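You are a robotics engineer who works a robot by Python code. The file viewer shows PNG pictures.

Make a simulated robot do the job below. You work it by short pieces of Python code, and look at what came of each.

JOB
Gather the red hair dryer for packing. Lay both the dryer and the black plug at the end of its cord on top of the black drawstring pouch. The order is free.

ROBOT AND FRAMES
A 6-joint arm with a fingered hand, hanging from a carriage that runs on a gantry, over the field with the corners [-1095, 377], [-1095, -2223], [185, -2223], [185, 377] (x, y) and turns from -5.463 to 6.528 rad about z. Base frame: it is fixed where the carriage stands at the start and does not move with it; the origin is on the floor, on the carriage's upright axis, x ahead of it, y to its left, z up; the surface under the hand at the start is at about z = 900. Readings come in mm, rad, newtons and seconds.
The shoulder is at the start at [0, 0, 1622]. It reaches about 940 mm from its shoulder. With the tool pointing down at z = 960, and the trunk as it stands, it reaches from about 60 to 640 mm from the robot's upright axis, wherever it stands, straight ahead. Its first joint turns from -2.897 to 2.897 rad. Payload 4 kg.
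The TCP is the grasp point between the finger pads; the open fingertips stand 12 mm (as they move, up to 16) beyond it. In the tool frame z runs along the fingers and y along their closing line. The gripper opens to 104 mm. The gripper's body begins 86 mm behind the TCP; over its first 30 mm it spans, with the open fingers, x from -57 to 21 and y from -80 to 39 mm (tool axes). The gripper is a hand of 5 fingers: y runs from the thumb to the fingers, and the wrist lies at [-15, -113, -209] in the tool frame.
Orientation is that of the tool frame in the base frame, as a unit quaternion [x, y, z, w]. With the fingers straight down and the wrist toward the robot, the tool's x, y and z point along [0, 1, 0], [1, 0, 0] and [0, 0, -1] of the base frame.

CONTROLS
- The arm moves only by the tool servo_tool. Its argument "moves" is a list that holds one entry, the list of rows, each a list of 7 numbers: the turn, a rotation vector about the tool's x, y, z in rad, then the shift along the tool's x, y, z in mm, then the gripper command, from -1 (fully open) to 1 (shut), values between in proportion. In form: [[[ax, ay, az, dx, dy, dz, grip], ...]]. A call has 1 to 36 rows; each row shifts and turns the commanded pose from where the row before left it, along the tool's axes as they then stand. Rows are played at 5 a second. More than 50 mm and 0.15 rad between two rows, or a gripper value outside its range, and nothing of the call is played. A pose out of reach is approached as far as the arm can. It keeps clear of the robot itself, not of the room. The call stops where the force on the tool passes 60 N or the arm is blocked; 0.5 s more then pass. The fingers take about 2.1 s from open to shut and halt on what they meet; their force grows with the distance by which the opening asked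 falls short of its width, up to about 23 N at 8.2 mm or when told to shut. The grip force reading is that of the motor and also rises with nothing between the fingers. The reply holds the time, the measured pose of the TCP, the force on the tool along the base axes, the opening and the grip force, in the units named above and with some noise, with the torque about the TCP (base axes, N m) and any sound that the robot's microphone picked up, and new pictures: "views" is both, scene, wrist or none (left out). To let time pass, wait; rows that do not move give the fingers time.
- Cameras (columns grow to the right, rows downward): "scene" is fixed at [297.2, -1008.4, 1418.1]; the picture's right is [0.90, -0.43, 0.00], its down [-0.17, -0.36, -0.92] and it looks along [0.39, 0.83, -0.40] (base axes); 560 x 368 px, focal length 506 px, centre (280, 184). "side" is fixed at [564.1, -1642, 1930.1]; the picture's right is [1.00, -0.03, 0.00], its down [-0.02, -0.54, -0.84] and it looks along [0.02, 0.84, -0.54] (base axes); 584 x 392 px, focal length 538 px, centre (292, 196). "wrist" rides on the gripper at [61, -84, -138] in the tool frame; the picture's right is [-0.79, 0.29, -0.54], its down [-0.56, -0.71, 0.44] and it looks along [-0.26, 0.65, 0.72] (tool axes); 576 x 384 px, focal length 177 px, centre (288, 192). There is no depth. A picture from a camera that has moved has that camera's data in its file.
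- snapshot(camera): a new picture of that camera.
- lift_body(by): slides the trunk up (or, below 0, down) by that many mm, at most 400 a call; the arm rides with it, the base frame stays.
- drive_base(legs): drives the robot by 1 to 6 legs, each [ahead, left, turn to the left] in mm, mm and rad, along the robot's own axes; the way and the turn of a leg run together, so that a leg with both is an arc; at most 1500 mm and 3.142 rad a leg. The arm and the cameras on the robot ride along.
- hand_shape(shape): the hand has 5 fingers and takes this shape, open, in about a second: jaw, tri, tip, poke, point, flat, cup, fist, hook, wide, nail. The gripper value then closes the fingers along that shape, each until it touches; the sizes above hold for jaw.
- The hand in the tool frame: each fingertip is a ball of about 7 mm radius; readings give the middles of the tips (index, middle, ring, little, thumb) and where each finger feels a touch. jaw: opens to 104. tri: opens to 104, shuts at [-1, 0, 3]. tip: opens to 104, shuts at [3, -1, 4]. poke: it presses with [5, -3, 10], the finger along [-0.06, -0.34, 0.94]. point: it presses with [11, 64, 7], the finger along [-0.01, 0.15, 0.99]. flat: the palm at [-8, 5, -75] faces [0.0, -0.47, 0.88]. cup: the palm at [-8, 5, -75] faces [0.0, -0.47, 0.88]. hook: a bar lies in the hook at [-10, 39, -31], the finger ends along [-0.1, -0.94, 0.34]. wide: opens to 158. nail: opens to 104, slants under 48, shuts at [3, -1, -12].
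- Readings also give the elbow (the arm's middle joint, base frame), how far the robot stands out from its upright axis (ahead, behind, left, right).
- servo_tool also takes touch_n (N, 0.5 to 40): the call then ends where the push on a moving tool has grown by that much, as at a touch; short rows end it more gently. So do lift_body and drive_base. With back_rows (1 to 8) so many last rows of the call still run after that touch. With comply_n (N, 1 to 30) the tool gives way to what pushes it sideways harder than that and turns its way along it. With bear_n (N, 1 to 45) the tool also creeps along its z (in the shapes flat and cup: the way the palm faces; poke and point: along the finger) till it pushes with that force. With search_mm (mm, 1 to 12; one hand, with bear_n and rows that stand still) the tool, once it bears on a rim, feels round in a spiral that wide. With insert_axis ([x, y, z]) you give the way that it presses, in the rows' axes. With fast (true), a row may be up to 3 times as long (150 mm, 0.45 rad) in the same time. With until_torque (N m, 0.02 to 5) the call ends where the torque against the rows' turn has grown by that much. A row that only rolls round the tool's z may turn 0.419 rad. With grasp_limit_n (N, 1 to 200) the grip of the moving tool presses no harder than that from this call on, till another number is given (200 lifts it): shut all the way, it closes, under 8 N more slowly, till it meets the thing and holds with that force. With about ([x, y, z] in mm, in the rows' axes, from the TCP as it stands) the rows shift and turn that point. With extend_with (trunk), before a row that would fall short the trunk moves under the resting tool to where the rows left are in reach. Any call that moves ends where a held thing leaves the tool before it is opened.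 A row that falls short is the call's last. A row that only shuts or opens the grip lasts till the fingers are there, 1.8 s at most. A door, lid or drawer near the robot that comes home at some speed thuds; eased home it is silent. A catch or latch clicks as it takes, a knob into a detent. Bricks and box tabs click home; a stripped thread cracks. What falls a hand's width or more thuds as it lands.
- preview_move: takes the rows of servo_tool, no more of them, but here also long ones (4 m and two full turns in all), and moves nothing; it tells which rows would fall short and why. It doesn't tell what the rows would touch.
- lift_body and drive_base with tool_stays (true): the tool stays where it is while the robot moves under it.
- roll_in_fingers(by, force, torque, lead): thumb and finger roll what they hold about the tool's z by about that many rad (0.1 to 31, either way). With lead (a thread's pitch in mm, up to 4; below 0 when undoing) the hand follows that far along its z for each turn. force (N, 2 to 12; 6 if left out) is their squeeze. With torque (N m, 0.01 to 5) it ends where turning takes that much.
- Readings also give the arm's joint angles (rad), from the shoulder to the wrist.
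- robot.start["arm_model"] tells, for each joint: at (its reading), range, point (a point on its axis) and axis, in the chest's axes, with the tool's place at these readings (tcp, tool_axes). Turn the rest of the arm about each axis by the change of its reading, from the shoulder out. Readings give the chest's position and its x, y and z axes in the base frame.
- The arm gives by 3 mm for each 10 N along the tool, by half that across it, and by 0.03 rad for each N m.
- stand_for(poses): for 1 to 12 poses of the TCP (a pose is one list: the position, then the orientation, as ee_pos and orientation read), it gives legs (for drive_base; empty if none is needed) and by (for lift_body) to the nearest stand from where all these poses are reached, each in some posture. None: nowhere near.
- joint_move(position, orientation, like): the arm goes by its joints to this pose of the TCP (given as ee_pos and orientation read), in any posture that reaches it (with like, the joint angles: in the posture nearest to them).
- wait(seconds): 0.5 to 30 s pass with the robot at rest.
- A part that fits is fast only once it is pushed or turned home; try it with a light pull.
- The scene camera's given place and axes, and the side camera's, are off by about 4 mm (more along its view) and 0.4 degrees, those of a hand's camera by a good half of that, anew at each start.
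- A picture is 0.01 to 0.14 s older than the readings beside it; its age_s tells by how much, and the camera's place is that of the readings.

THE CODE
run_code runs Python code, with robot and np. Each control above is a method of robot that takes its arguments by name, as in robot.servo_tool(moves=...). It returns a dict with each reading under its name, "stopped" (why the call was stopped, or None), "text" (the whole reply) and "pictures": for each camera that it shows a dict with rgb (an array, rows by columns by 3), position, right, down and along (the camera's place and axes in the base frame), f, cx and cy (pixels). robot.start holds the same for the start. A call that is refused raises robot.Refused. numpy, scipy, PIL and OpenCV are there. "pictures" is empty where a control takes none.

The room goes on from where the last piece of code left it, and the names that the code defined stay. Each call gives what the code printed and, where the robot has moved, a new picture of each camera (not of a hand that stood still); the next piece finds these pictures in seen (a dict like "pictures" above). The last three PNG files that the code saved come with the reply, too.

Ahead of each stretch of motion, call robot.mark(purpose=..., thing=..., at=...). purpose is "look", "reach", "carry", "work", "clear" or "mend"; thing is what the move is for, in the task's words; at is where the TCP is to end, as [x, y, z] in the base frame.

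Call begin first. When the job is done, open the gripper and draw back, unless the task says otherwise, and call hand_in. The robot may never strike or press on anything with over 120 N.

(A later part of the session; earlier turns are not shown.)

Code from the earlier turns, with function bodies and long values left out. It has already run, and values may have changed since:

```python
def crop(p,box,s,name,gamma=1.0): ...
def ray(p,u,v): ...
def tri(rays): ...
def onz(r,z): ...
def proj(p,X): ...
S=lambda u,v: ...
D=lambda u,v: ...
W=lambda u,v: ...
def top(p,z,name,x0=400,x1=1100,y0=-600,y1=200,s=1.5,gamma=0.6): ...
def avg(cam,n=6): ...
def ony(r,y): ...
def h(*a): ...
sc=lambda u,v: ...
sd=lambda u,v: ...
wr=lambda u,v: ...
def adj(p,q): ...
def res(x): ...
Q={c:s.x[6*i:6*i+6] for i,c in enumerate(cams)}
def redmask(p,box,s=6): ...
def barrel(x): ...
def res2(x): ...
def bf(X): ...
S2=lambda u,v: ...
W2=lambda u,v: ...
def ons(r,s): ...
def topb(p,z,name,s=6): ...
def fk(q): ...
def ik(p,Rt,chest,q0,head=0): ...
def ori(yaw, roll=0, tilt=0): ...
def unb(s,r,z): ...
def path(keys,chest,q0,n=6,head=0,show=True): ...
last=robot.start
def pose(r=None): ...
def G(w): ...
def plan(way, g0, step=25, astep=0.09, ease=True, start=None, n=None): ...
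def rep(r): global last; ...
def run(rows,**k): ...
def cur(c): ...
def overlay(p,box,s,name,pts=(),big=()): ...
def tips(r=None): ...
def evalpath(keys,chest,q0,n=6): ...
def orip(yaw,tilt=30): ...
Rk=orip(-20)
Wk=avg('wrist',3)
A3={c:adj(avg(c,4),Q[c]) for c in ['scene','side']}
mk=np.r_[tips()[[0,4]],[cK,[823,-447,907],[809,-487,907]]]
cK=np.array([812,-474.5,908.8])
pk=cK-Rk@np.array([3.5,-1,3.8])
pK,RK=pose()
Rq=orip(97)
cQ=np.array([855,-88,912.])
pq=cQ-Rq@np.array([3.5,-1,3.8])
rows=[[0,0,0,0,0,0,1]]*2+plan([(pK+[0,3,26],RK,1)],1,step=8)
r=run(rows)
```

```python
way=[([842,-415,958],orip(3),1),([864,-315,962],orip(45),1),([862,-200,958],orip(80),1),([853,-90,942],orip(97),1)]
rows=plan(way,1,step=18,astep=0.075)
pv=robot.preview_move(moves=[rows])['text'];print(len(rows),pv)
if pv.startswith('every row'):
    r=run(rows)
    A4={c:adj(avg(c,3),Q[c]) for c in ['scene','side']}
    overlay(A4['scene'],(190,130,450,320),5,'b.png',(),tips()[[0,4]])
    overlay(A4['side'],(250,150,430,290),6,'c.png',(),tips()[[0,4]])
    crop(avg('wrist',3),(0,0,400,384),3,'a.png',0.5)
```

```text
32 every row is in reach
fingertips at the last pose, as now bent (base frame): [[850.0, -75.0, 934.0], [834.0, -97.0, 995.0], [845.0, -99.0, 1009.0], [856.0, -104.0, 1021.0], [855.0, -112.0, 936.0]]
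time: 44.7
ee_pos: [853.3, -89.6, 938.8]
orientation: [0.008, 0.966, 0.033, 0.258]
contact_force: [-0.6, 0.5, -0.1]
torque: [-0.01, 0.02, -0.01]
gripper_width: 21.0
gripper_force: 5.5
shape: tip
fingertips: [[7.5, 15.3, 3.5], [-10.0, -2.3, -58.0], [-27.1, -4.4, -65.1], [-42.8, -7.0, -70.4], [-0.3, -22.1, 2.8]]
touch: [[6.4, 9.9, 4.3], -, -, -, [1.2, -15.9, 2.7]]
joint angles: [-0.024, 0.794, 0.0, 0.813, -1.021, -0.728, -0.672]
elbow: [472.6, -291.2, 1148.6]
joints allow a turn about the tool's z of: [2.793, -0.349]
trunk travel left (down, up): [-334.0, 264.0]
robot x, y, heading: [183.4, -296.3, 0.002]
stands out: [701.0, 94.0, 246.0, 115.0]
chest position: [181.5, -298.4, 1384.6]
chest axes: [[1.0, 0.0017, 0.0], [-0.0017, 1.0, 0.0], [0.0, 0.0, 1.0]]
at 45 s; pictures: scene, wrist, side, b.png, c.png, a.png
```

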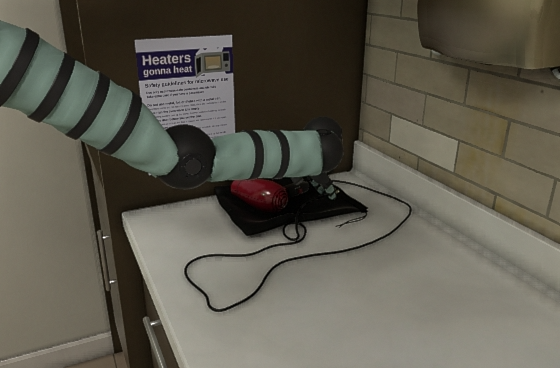

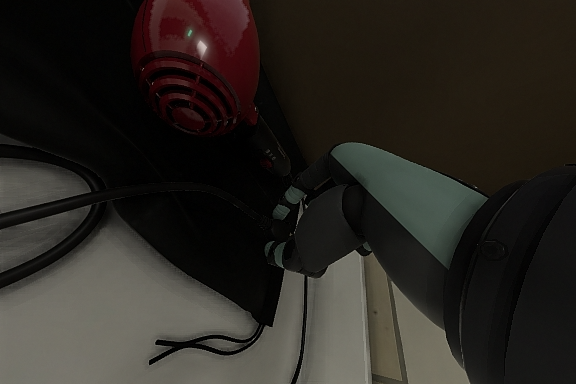

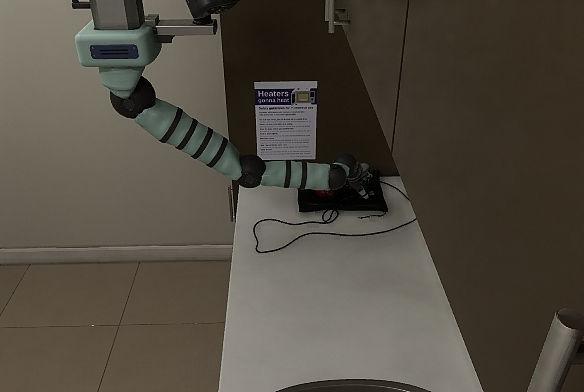

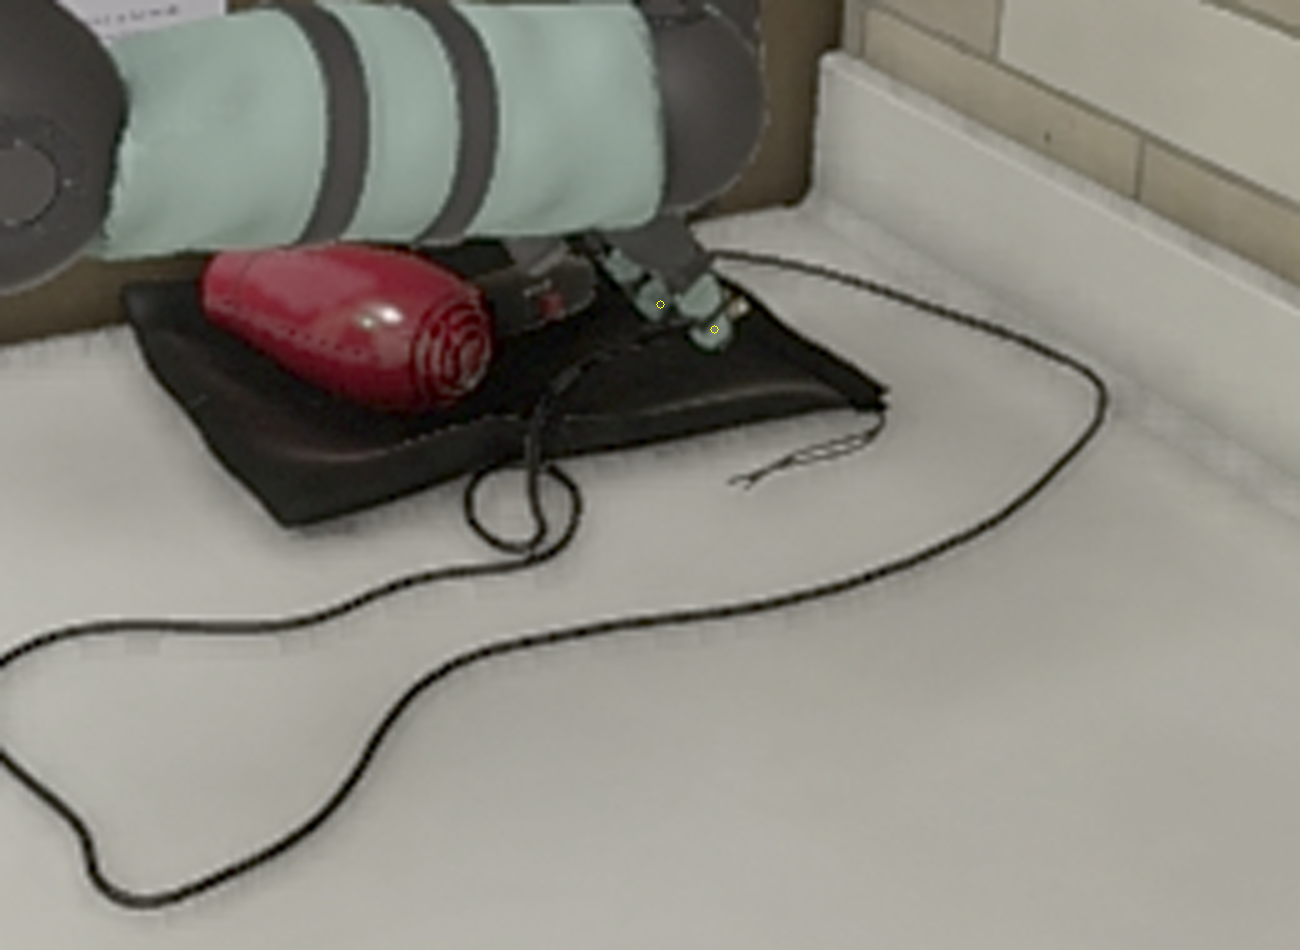

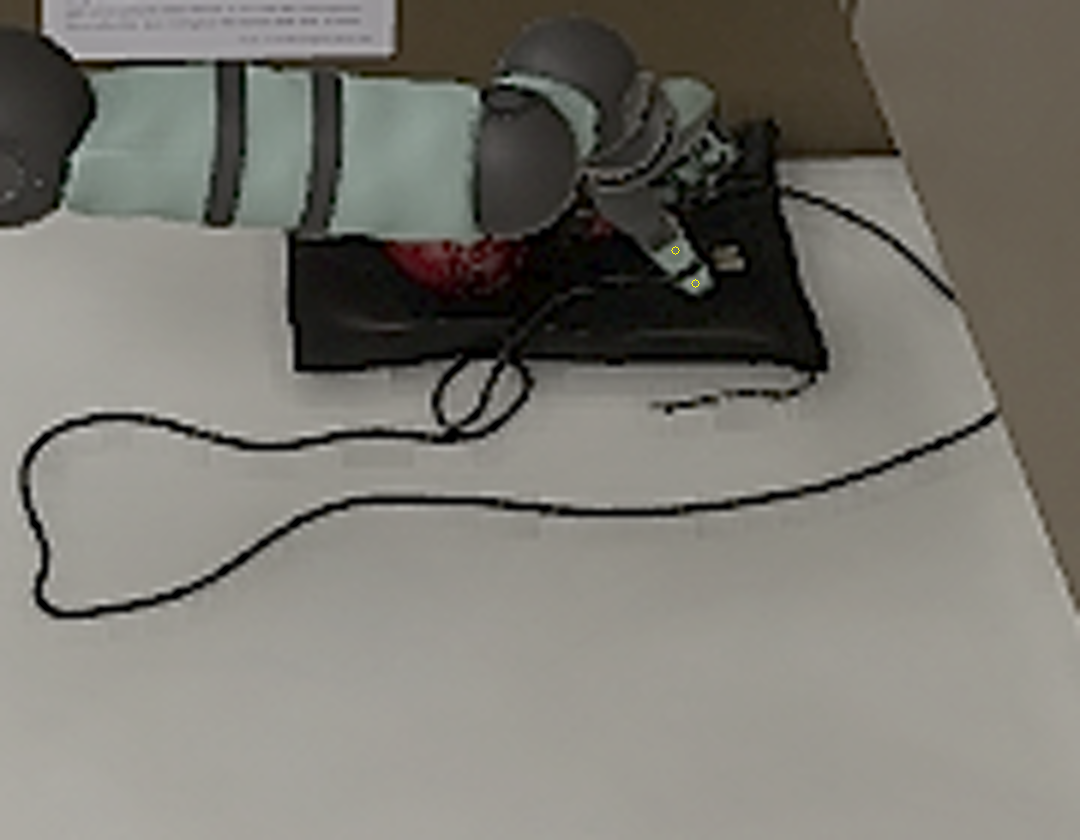

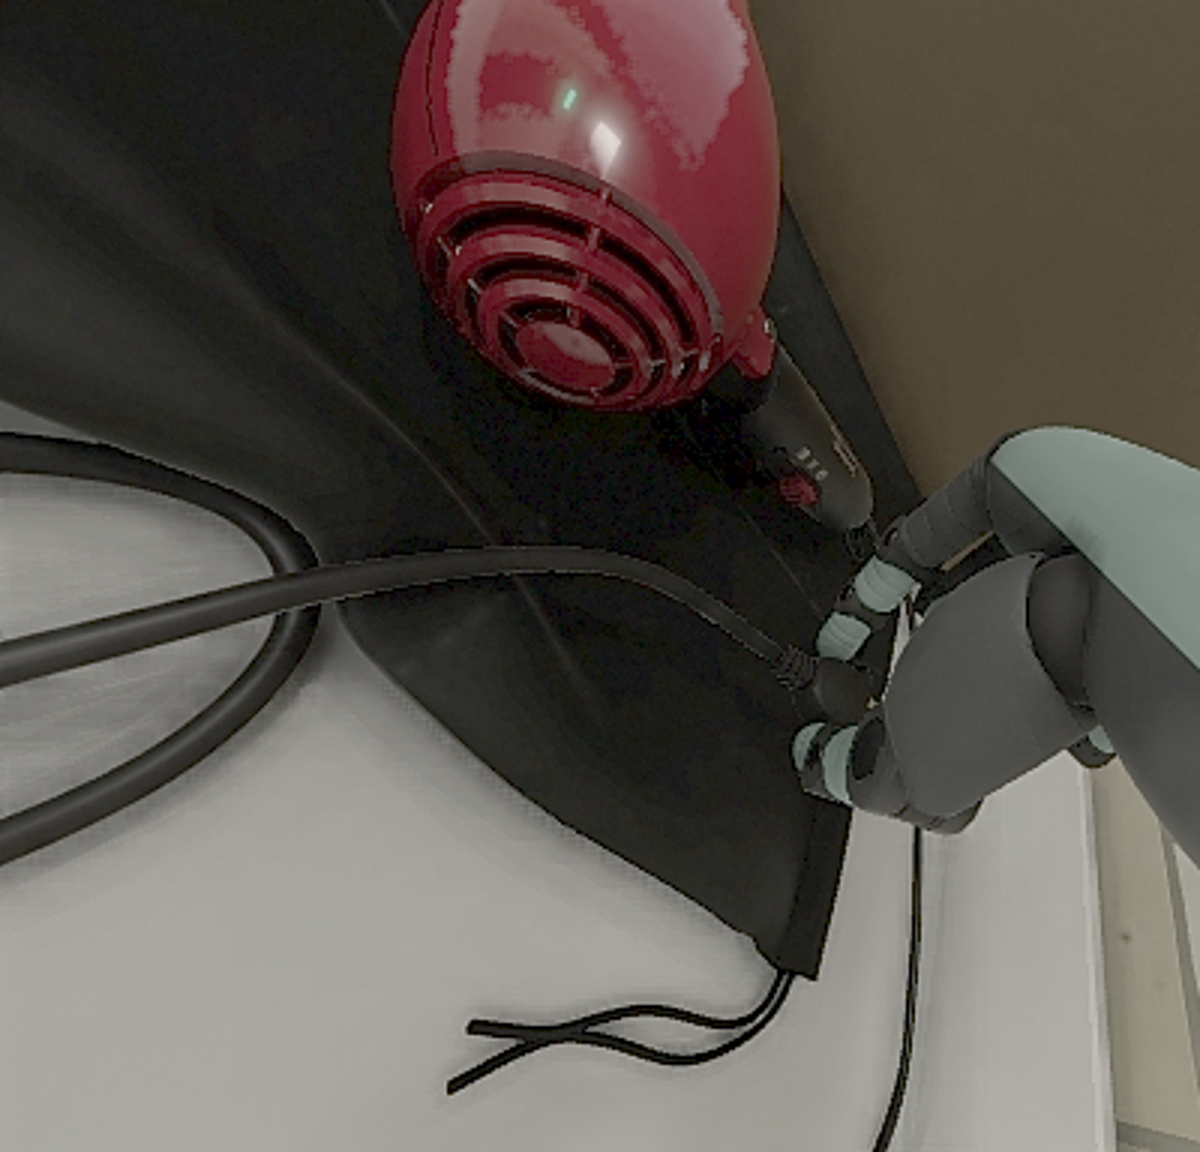

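```python
top(A4['scene'],903,'a.png',450,1050,-450,150,1.8)
p_,R_=pose()
rows=plan([([848,-89,929],R_,1),([846,-89,919],R_,1)],1,step=3.5,ease=False)
r=run(rows,touch_n=3)
print(tips())
A5={c:adj(avg(c,3),Q[c]) for c in ['scene']}
overlay(A5['scene'],(230,160,390,260),8,'b.png',(),tips()[[0,4]])
crop(avg('wrist',3),(0,0,400,384),3,'c.png',0.5)
```

```text
time: 46.6
ee_pos: [846.7, -88.1, 920.2]
orientation: [0.009, 0.966, 0.034, 0.258]
contact_force: [-0.8, 0.6, 0.3]
torque: [0.02, -0.01, -0.02]
gripper_width: 21.0
gripper_force: 5.0
shape: tip
fingertips: [[7.5, 15.3, 3.5], [-10.0, -2.3, -58.0], [-27.1, -4.4, -65.1], [-42.8, -7.0, -70.4], [-0.3, -22.1, 2.8]]
touch: [[5.3, 9.9, 4.1], -, -, -, [1.7, -16.3, 2.7]]
joint angles: [-0.028, 0.763, 0.0, 0.806, -0.99, -0.707, -0.714]
elbow: [470.6, -288.3, 1138.4]
joints allow a turn about the tool's z of: [2.618, -0.349]
trunk travel left (down, up): [-334.0, 264.0]
robot x, y, heading: [183.4, -296.3, 0.002]
stands out: [694.0, 94.0, 247.0, 115.0]
chest position: [181.5, -298.3, 1384.6]
chest axes: [[1.0, 0.0017, 0.0], [-0.0017, 1.0, 0.0], [0.0, 0.0, 1.0]]
[[ 841.94  -72.36  914.52]
 [ 826.45  -94.28  975.16]
 [ 837.73  -97.41  989.66]
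 [ 848.7  -100.87 1001.87]
 [ 848.36 -109.99  916.38]]
at 47 s; pictures: scene, wrist, side, a.png, b.png, c.png
```

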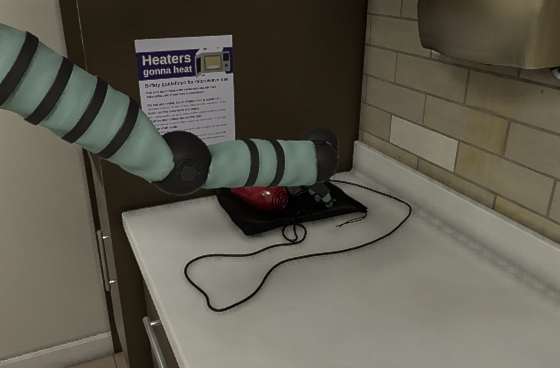

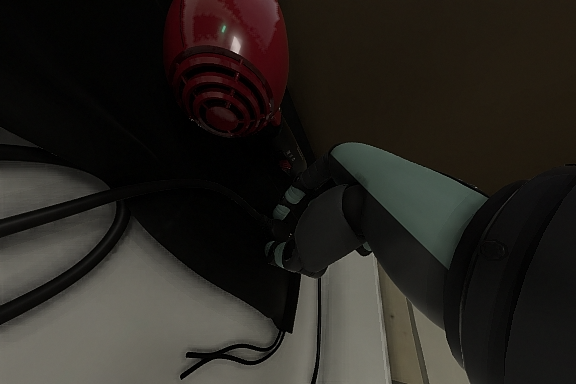

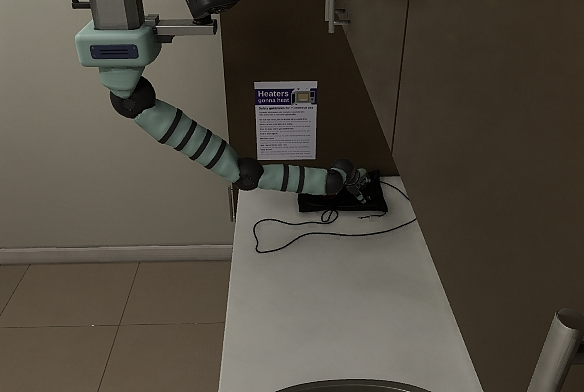

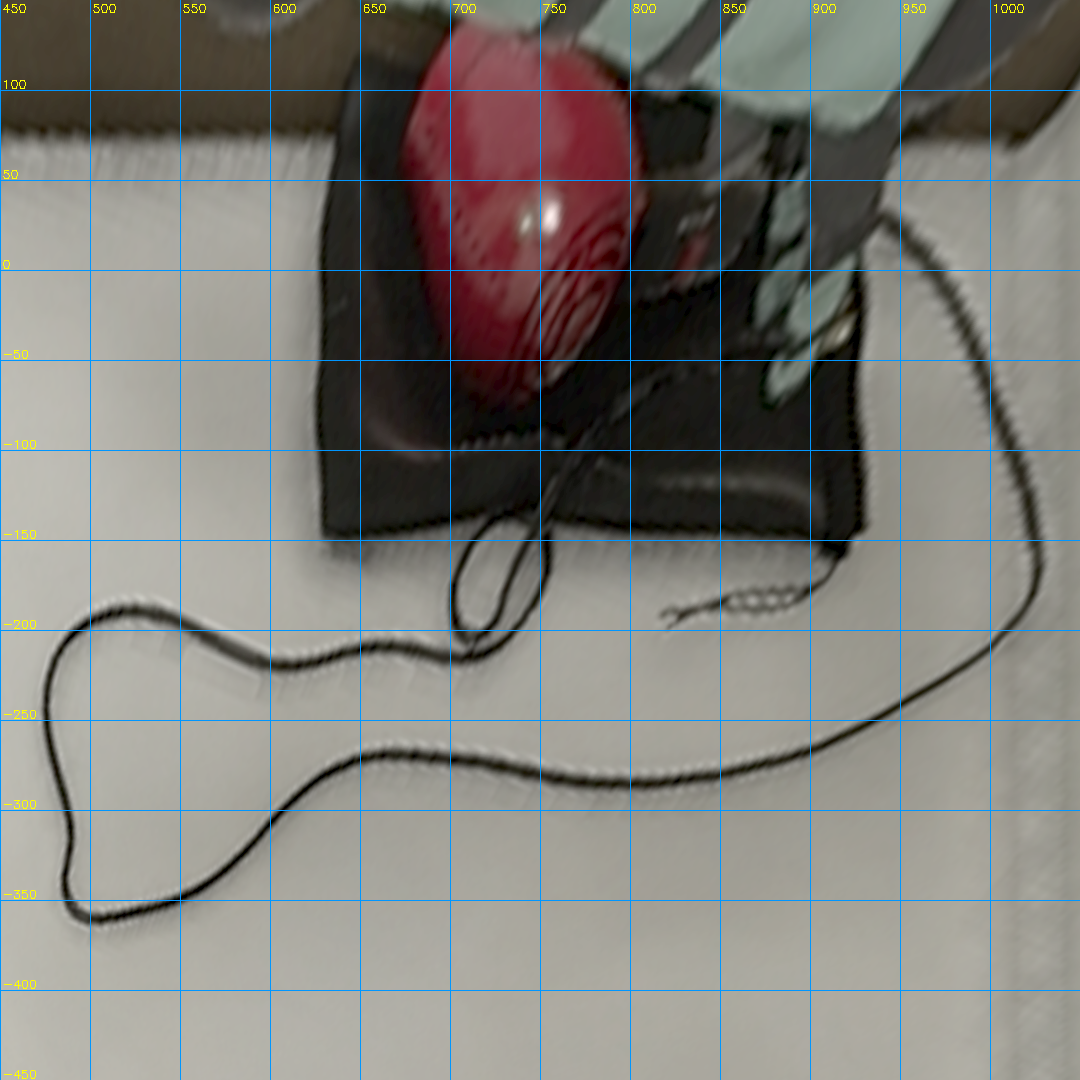

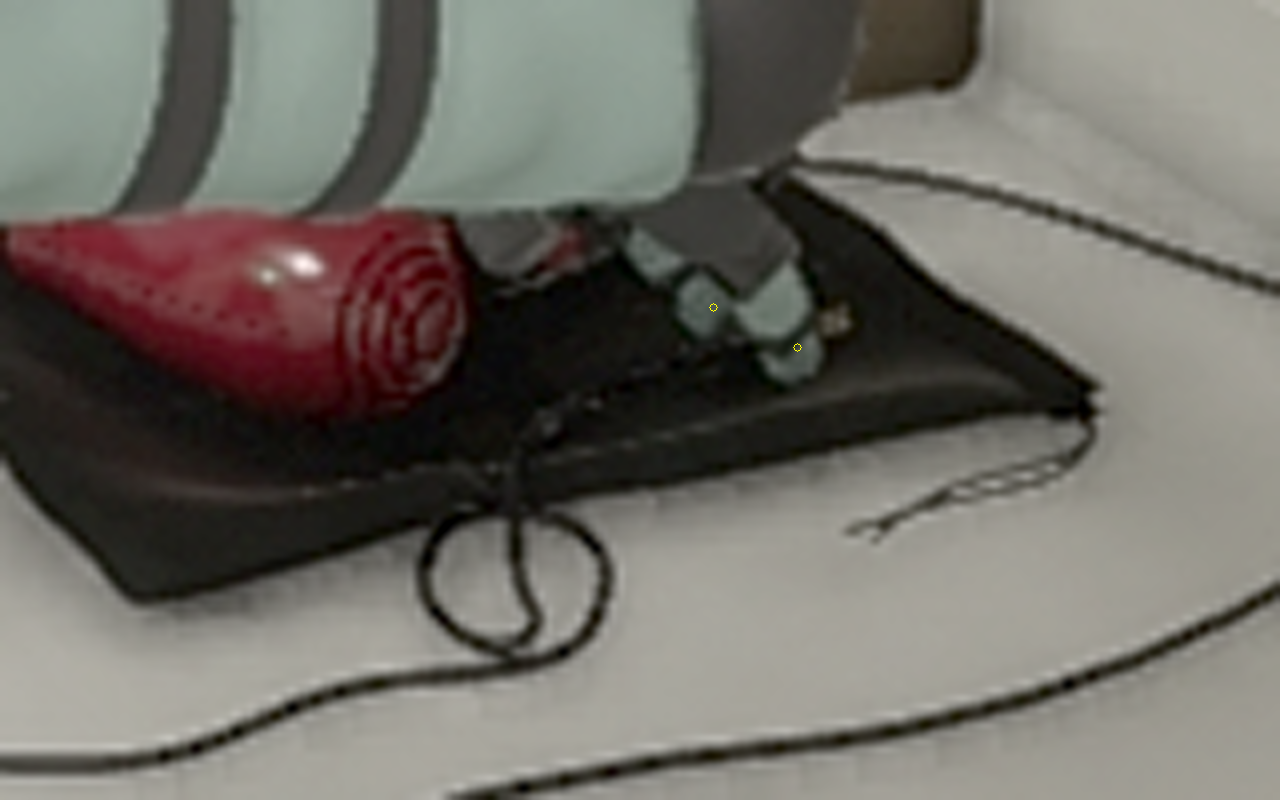

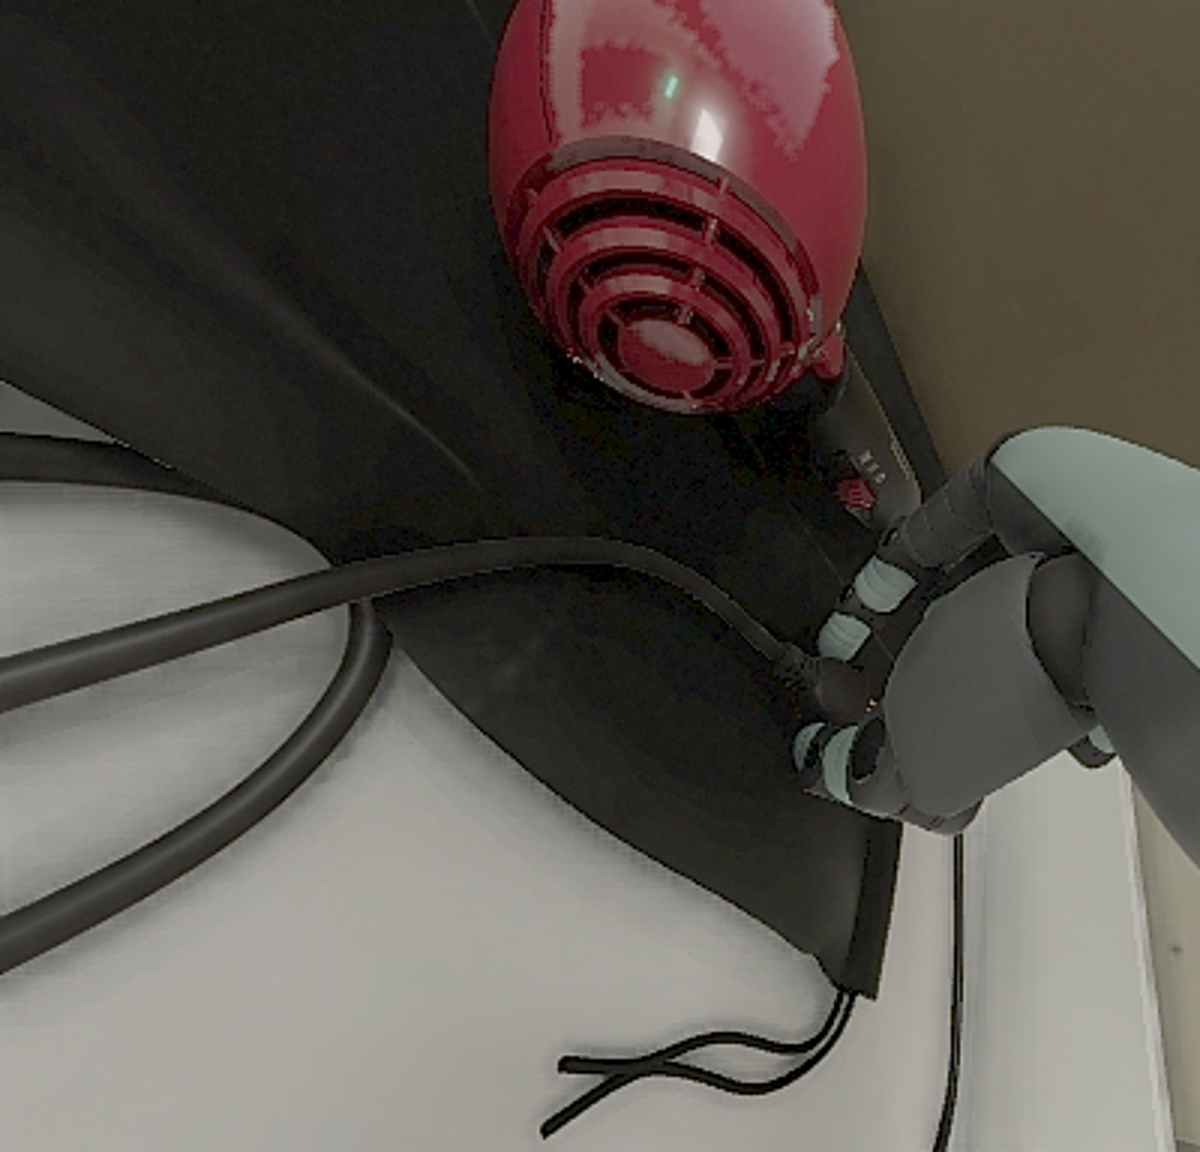

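```python
p_,R_=pose()
end=np.array([750,-260,1075.])
robot.mark(purpose='clear',thing='black plug',at=end.tolist())
r=run([[0,0,0,0,0,0,G(44)]])
rows=plan([(p_+[-5,-2,30],R_,G(44)),(p_+[-22,-35,85],R_,G(60)),(end,orip(75,25),-1)],G(44),step=22)
pv=robot.preview_move(moves=[rows])['text'];print(len(rows),pv)
r=run(rows)
A6={c:adj(avg(c,4),Q[c]) for c in ['scene','side']}
crop(A6['scene'],(200,150,400,260),6,'a.png',0.5)
crop(A6['side'],(280,160,420,240),8,'b.png',0.5)
W6=avg('wrist',4)
top(W6,910,'c.png',580,1000,-250,120,2.6,0.45)
```

```text
time: 48.1
ee_pos: [846.6, -88.2, 920.2]
orientation: [0.008, 0.966, 0.033, 0.257]
contact_force: [-0.7, 0.7, -0.6]
mean force: [-0.02, 0.11, 0.01]
torque: [-0.03, 0.0, 0.02]
gripper_width: 42.4
gripper_force: 0.0
shape: tip
fingertips: [[7.2, 27.5, 4.9], [-10.1, -3.9, -48.0], [-26.2, -8.5, -56.4], [-41.9, -9.5, -62.0], [0.0, -29.8, 2.6]]
joint angles: [-0.028, 0.763, 0.0, 0.808, -0.991, -0.707, -0.712]
elbow: [470.6, -288.3, 1138.4]
joints allow a turn about the tool's z of: [2.618, -0.349]
trunk travel left (down, up): [-334.0, 264.0]
robot x, y, heading: [183.4, -296.3, 0.002]
stands out: [695.0, 94.0, 257.0, 115.0]
chest position: [181.5, -298.4, 1384.6]
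chest axes: [[1.0, 0.0017, 0.0], [-0.0017, 1.0, 0.0], [0.0, 0.0, 1.0]]
15 would fall short: row 8, 9, 10, 11, 12, 13, 14 (row 8: joint 4 at its end (1 is at the shoulder); short by 19.0 mm and 0.017 rad; the last pose is in reach with the trunk moved by 150.0 mm; with extend_with the robot looks for a place from which the rows are in reach)
fingertips at the last pose, as now bent (base frame): [[756.0, -234.0, 1068.0], [737.0, -264.0, 1122.0], [746.0, -273.0, 1136.0], [756.0, -279.0, 1148.0], [740.0, -290.0, 1070.0]]
time: 50.2
ee_pos: [816.3, -140.9, 1019.6]
orientation: [0.014, 0.966, 0.033, 0.256]
contact_force: [-1.0, 0.3, 0.1]
torque: [-0.01, -0.01, -0.03]
gripper_width: 74.2
gripper_force: 0.0
shape: tip
fingertips: [[9.0, 41.4, 4.8], [-10.1, -3.9, -48.0], [-26.2, -8.5, -56.4], [-42.6, -9.5, -62.1], [0.5, -44.6, 2.7]]
joint angles: [0.089, 0.768, 0.0, 1.19, -1.464, -0.82, -0.188]
elbow: [469.4, -320.7, 1138.6]
out of reach, approached as far as the arm can: row 8 (row 8: joint 4 at its end (1 is at the shoulder); short by 19.0 mm and 0.017 rad)
joints allow a turn about the tool's z of: [2.443, 0.0]
trunk travel left (down, up): [-334.0, 264.0]
robot x, y, heading: [183.4, -296.3, 0.002]
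stands out: [665.0, 94.0, 211.0, 115.0]
chest position: [181.5, -298.4, 1384.6]
chest axes: [[1.0, 0.0017, 0.0], [-0.0017, 1.0, 0.0], [0.0, 0.0, 1.0]]
at 50 s; pictures: scene, wrist, side, a.png, b.png, c.png
```

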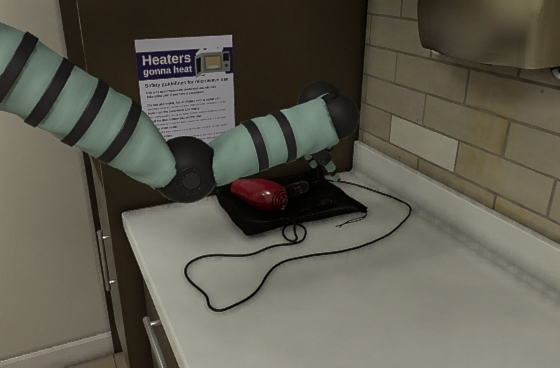

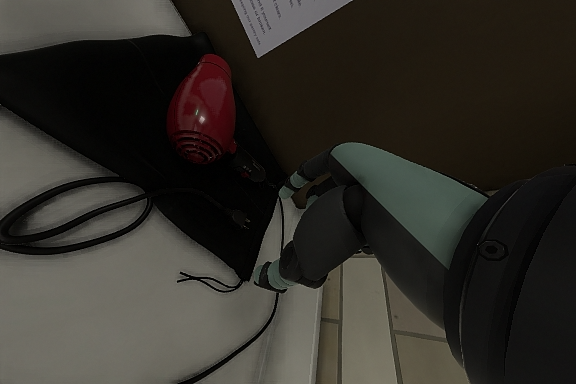

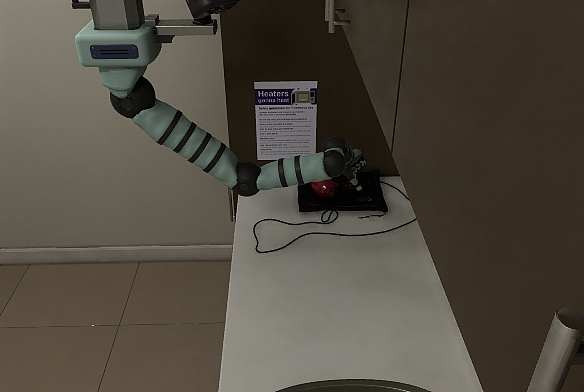

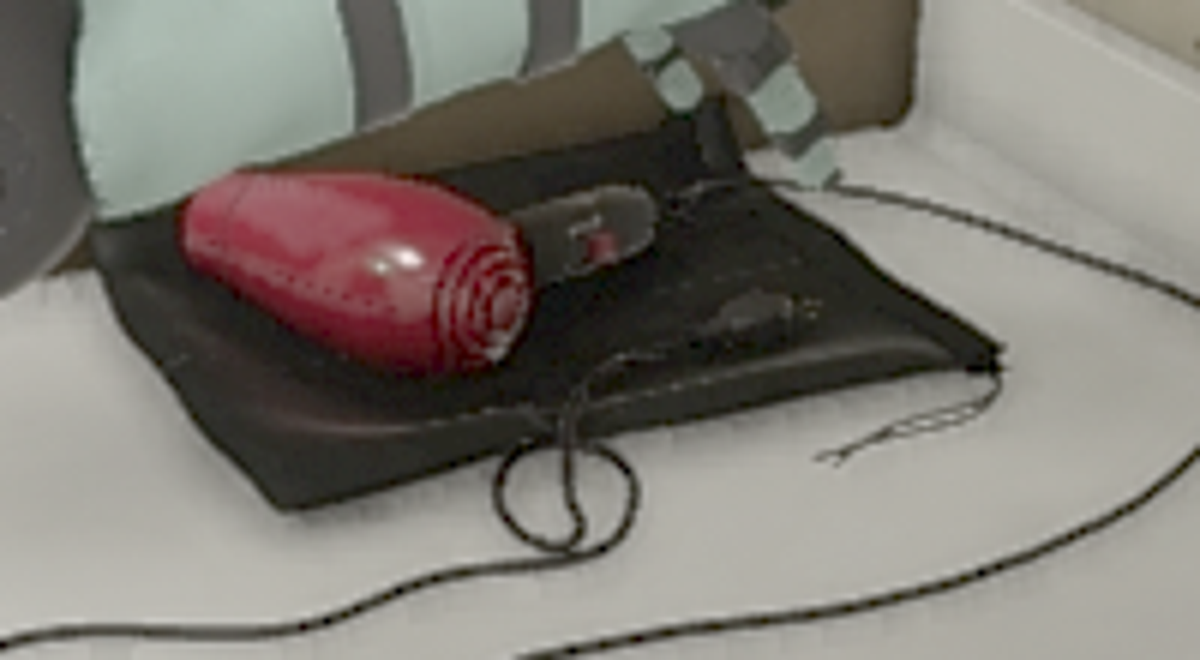

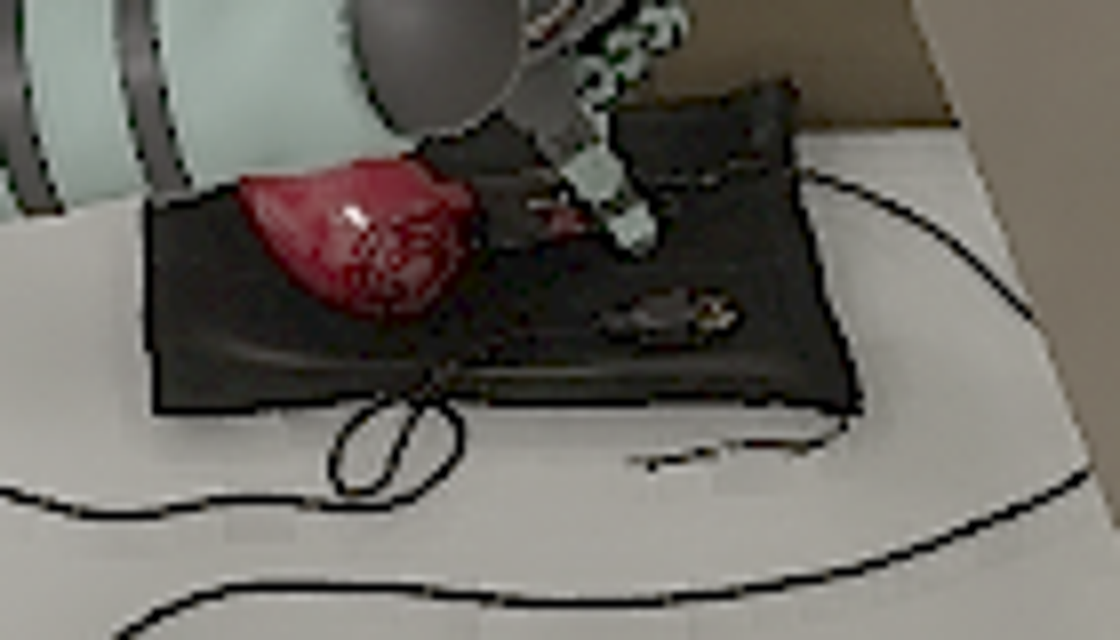

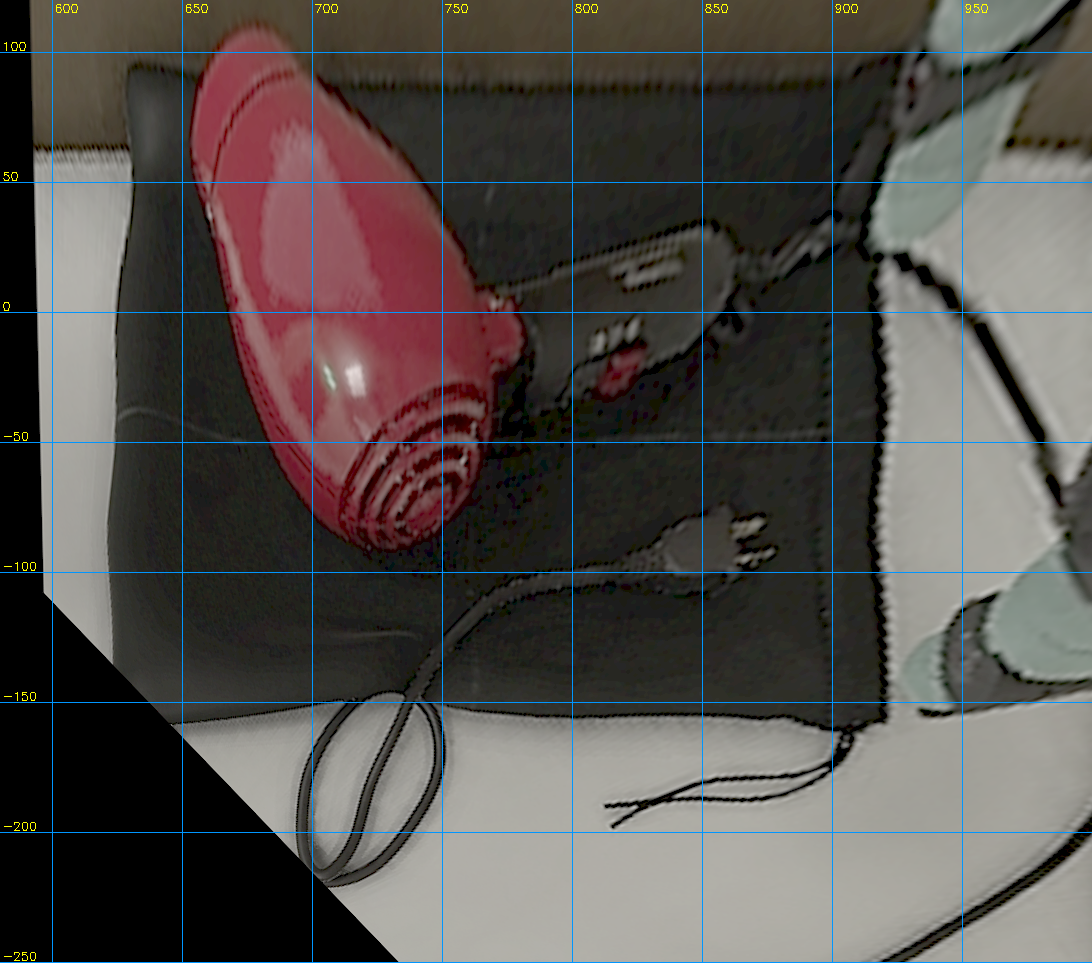

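```python
for e,o in [([715,-215,1050],ori(45,25,15)),([700,-230,1050],ori(30,25,10)),([720,-200,1045],ori(55,30,20))]:
    rows=plan([(e,o,-1)],G(74),step=22)
    print(e,len(rows),robot.preview_move(moves=[rows])['text'])
    print(evalpath([pose(),(e,o)],np.array(last['chest position']),np.array(last['joint angles']),8))
```

```text
[715, -215, 1050] 11 would fall short: row 2, 4 (row 2: joint 4 at its end (1 is at the shoulder); short by 12.0 mm and 0.052 rad; another posture of the arm reaches the last pose; with extend_with the robot looks for a place from which the rows are in reach)
fingertips at the last pose, as now bent (base frame): [[734.0, -179.0, 1061.0], [696.0, -232.0, 1094.0], [701.0, -247.0, 1103.0], [708.0, -260.0, 1112.0], [691.0, -247.0, 1030.0]]
(np.float64(4.167416472901012), np.float64(2.220446049250313e-16), [array([ 0.3 ,  0.35,  1.97, -1.47, -0.76,  0.57])])
[700, -230, 1050] 13 every row is in reach
fingertips at the last pose, as now bent (base frame): [[728.0, -201.0, 1062.0], [679.0, -245.0, 1093.0], [681.0, -261.0, 1102.0], [684.0, -276.0, 1109.0], [667.0, -253.0, 1029.0]]
(np.float64(1.0304508019597738e-09), np.float64(0.00016556145323165516), [array([ 0.27,  0.25,  2.12, -1.33, -0.94,  0.7 ])])
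[720, -200, 1045] 9 would fall short: row 2, 3, 5 (row 2: joint 4 at its end (1 is at the shoulder); short by 14.0 mm and 0.052 rad; another posture of the arm reaches the last pose; with extend_with the robot looks for a place from which the rows are in reach)
fingertips at the last pose, as now bent (base frame): [[730.0, -161.0, 1058.0], [700.0, -221.0, 1086.0], [707.0, -235.0, 1096.0], [715.0, -247.0, 1106.0], [705.0, -236.0, 1022.0]]
(np.float64(5.255277238299478), np.float64(2.220446049250313e-16), [array([ 0.32,  0.36,  1.85, -1.46, -0.55,  0.31])])
at 50 s; pictures: scene, wrist, side
```

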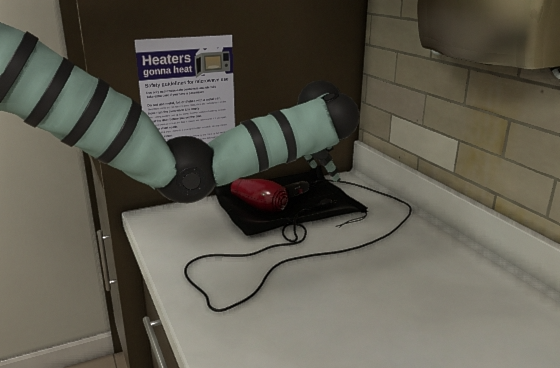

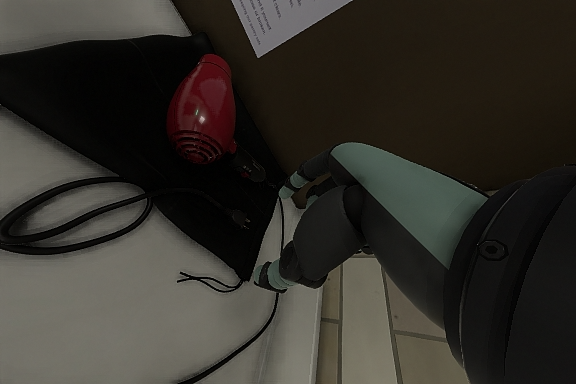

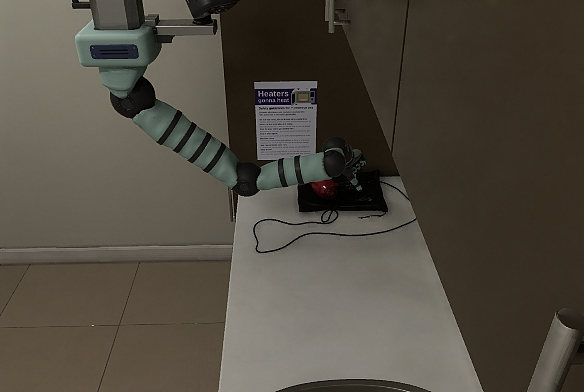

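```python
robot.mark(purpose='clear',thing='black plug',at=[700,-230,1050])
rows=plan([([700,-230,1050],ori(30,25,10),-1)],G(74),step=22)
r=run(rows)
A7={c:adj(avg(c,4),Q[c]) for c in ['scene','side']}
crop(A7['scene'],(200,150,400,260),6,'a.png',0.5)
W7=avg('wrist',4)
crop(W7,(0,0,360,300),3,'b.png',0.5)
top(W7,905,'c.png',580,1000,-250,120,2.6,0.45)
```

```text
time: 53.2
ee_pos: [699.7, -231.7, 1050.5]
orientation: [0.471, 0.851, 0.146, 0.183]
contact_force: [0.0, 0.7, -0.2]
torque: [-0.01, 0.02, 0.04]
gripper_width: 97.2
gripper_force: 0.1
shape: tip
fingertips: [[10.7, 53.1, 4.9], [-10.1, -3.9, -48.0], [-26.2, -8.5, -56.4], [-42.6, -9.5, -62.1], [1.0, -58.3, 1.6]]
joint angles: [0.279, 0.241, 0.0, 2.129, -1.326, -0.935, 0.698]
elbow: [304.8, -335.5, 1027.4]
joints allow a turn about the tool's z of: [0.175, 0.0]
trunk travel left (down, up): [-334.0, 264.0]
robot x, y, heading: [183.4, -296.3, 0.002]
stands out: [566.0, 94.0, 114.0, 147.0]
chest position: [181.6, -298.4, 1384.6]
chest axes: [[1.0, 0.0017, 0.0], [-0.0017, 1.0, 0.0], [0.0, 0.0, 1.0]]
at 54 s; pictures: scene, wrist, side, a.png, b.png, c.png
```

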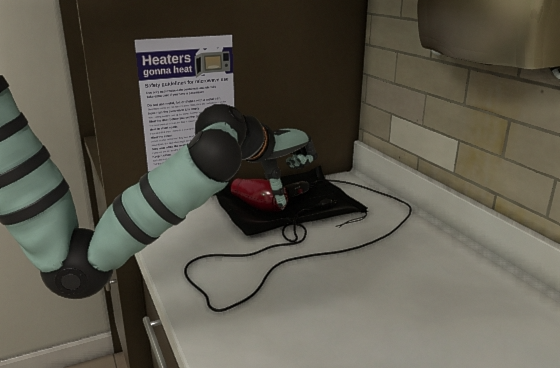

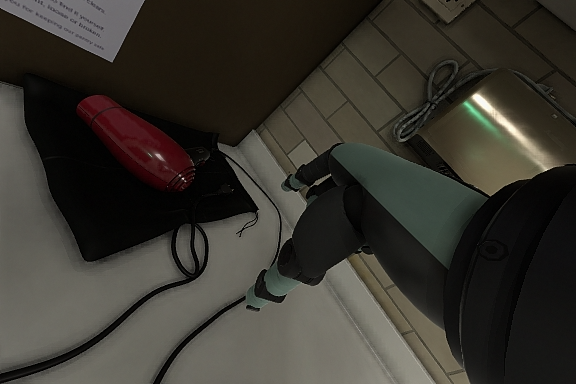

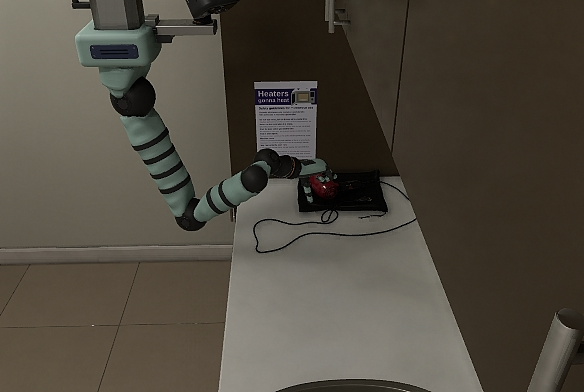

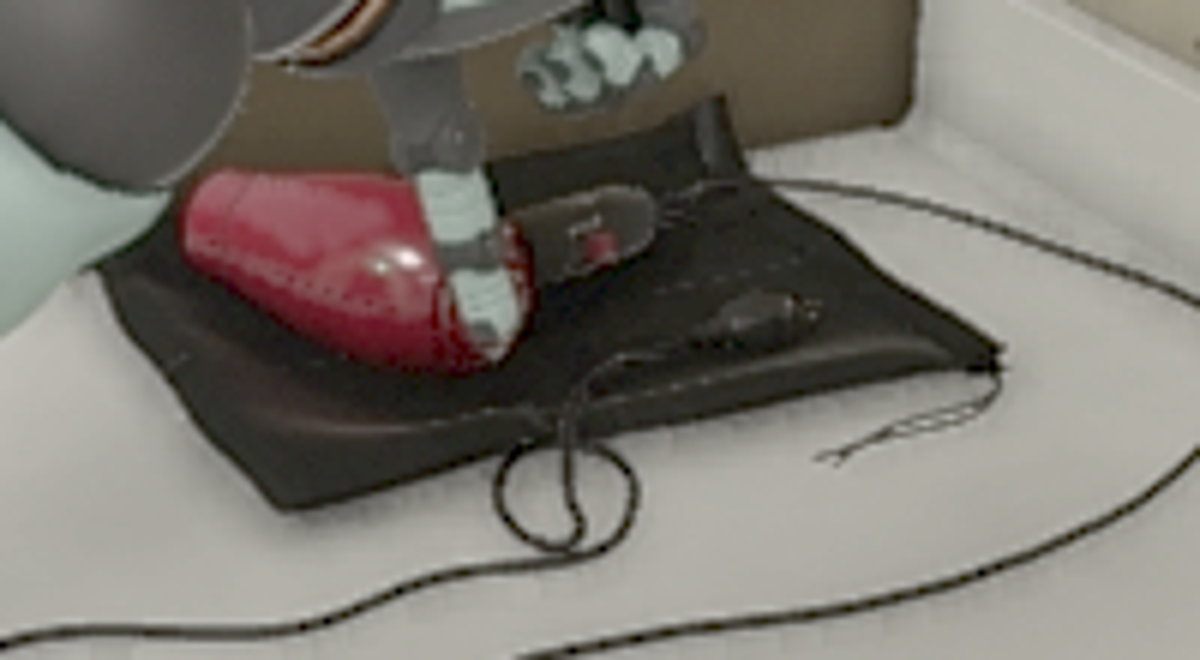

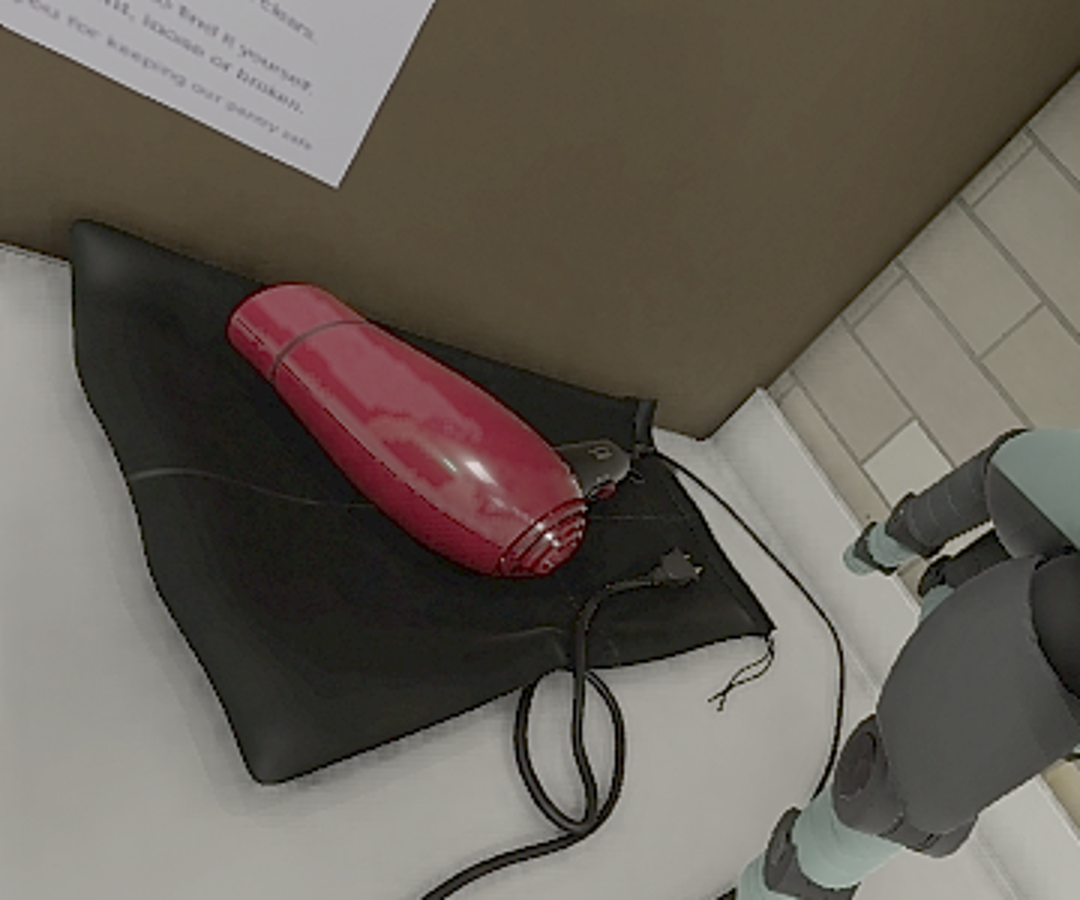

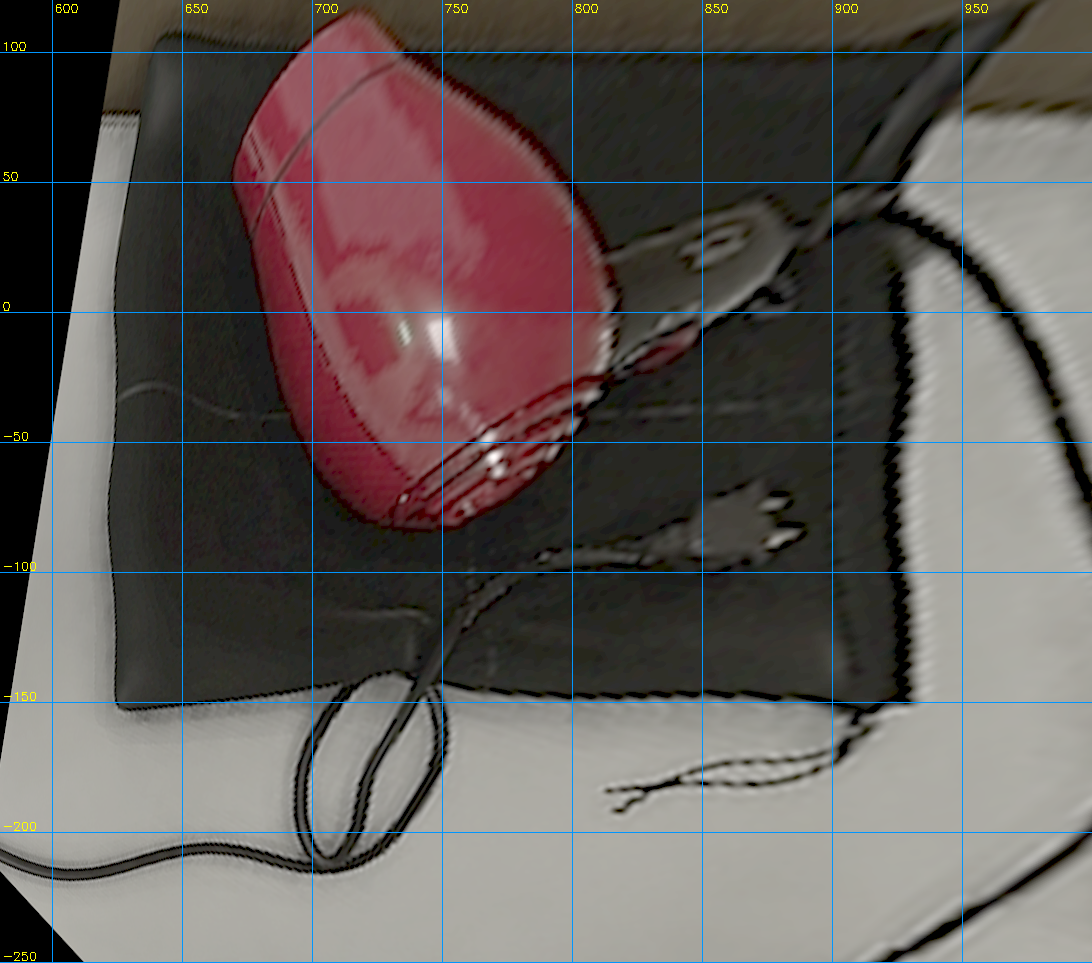

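Request:
hand_in()

```text
Handed in.
```

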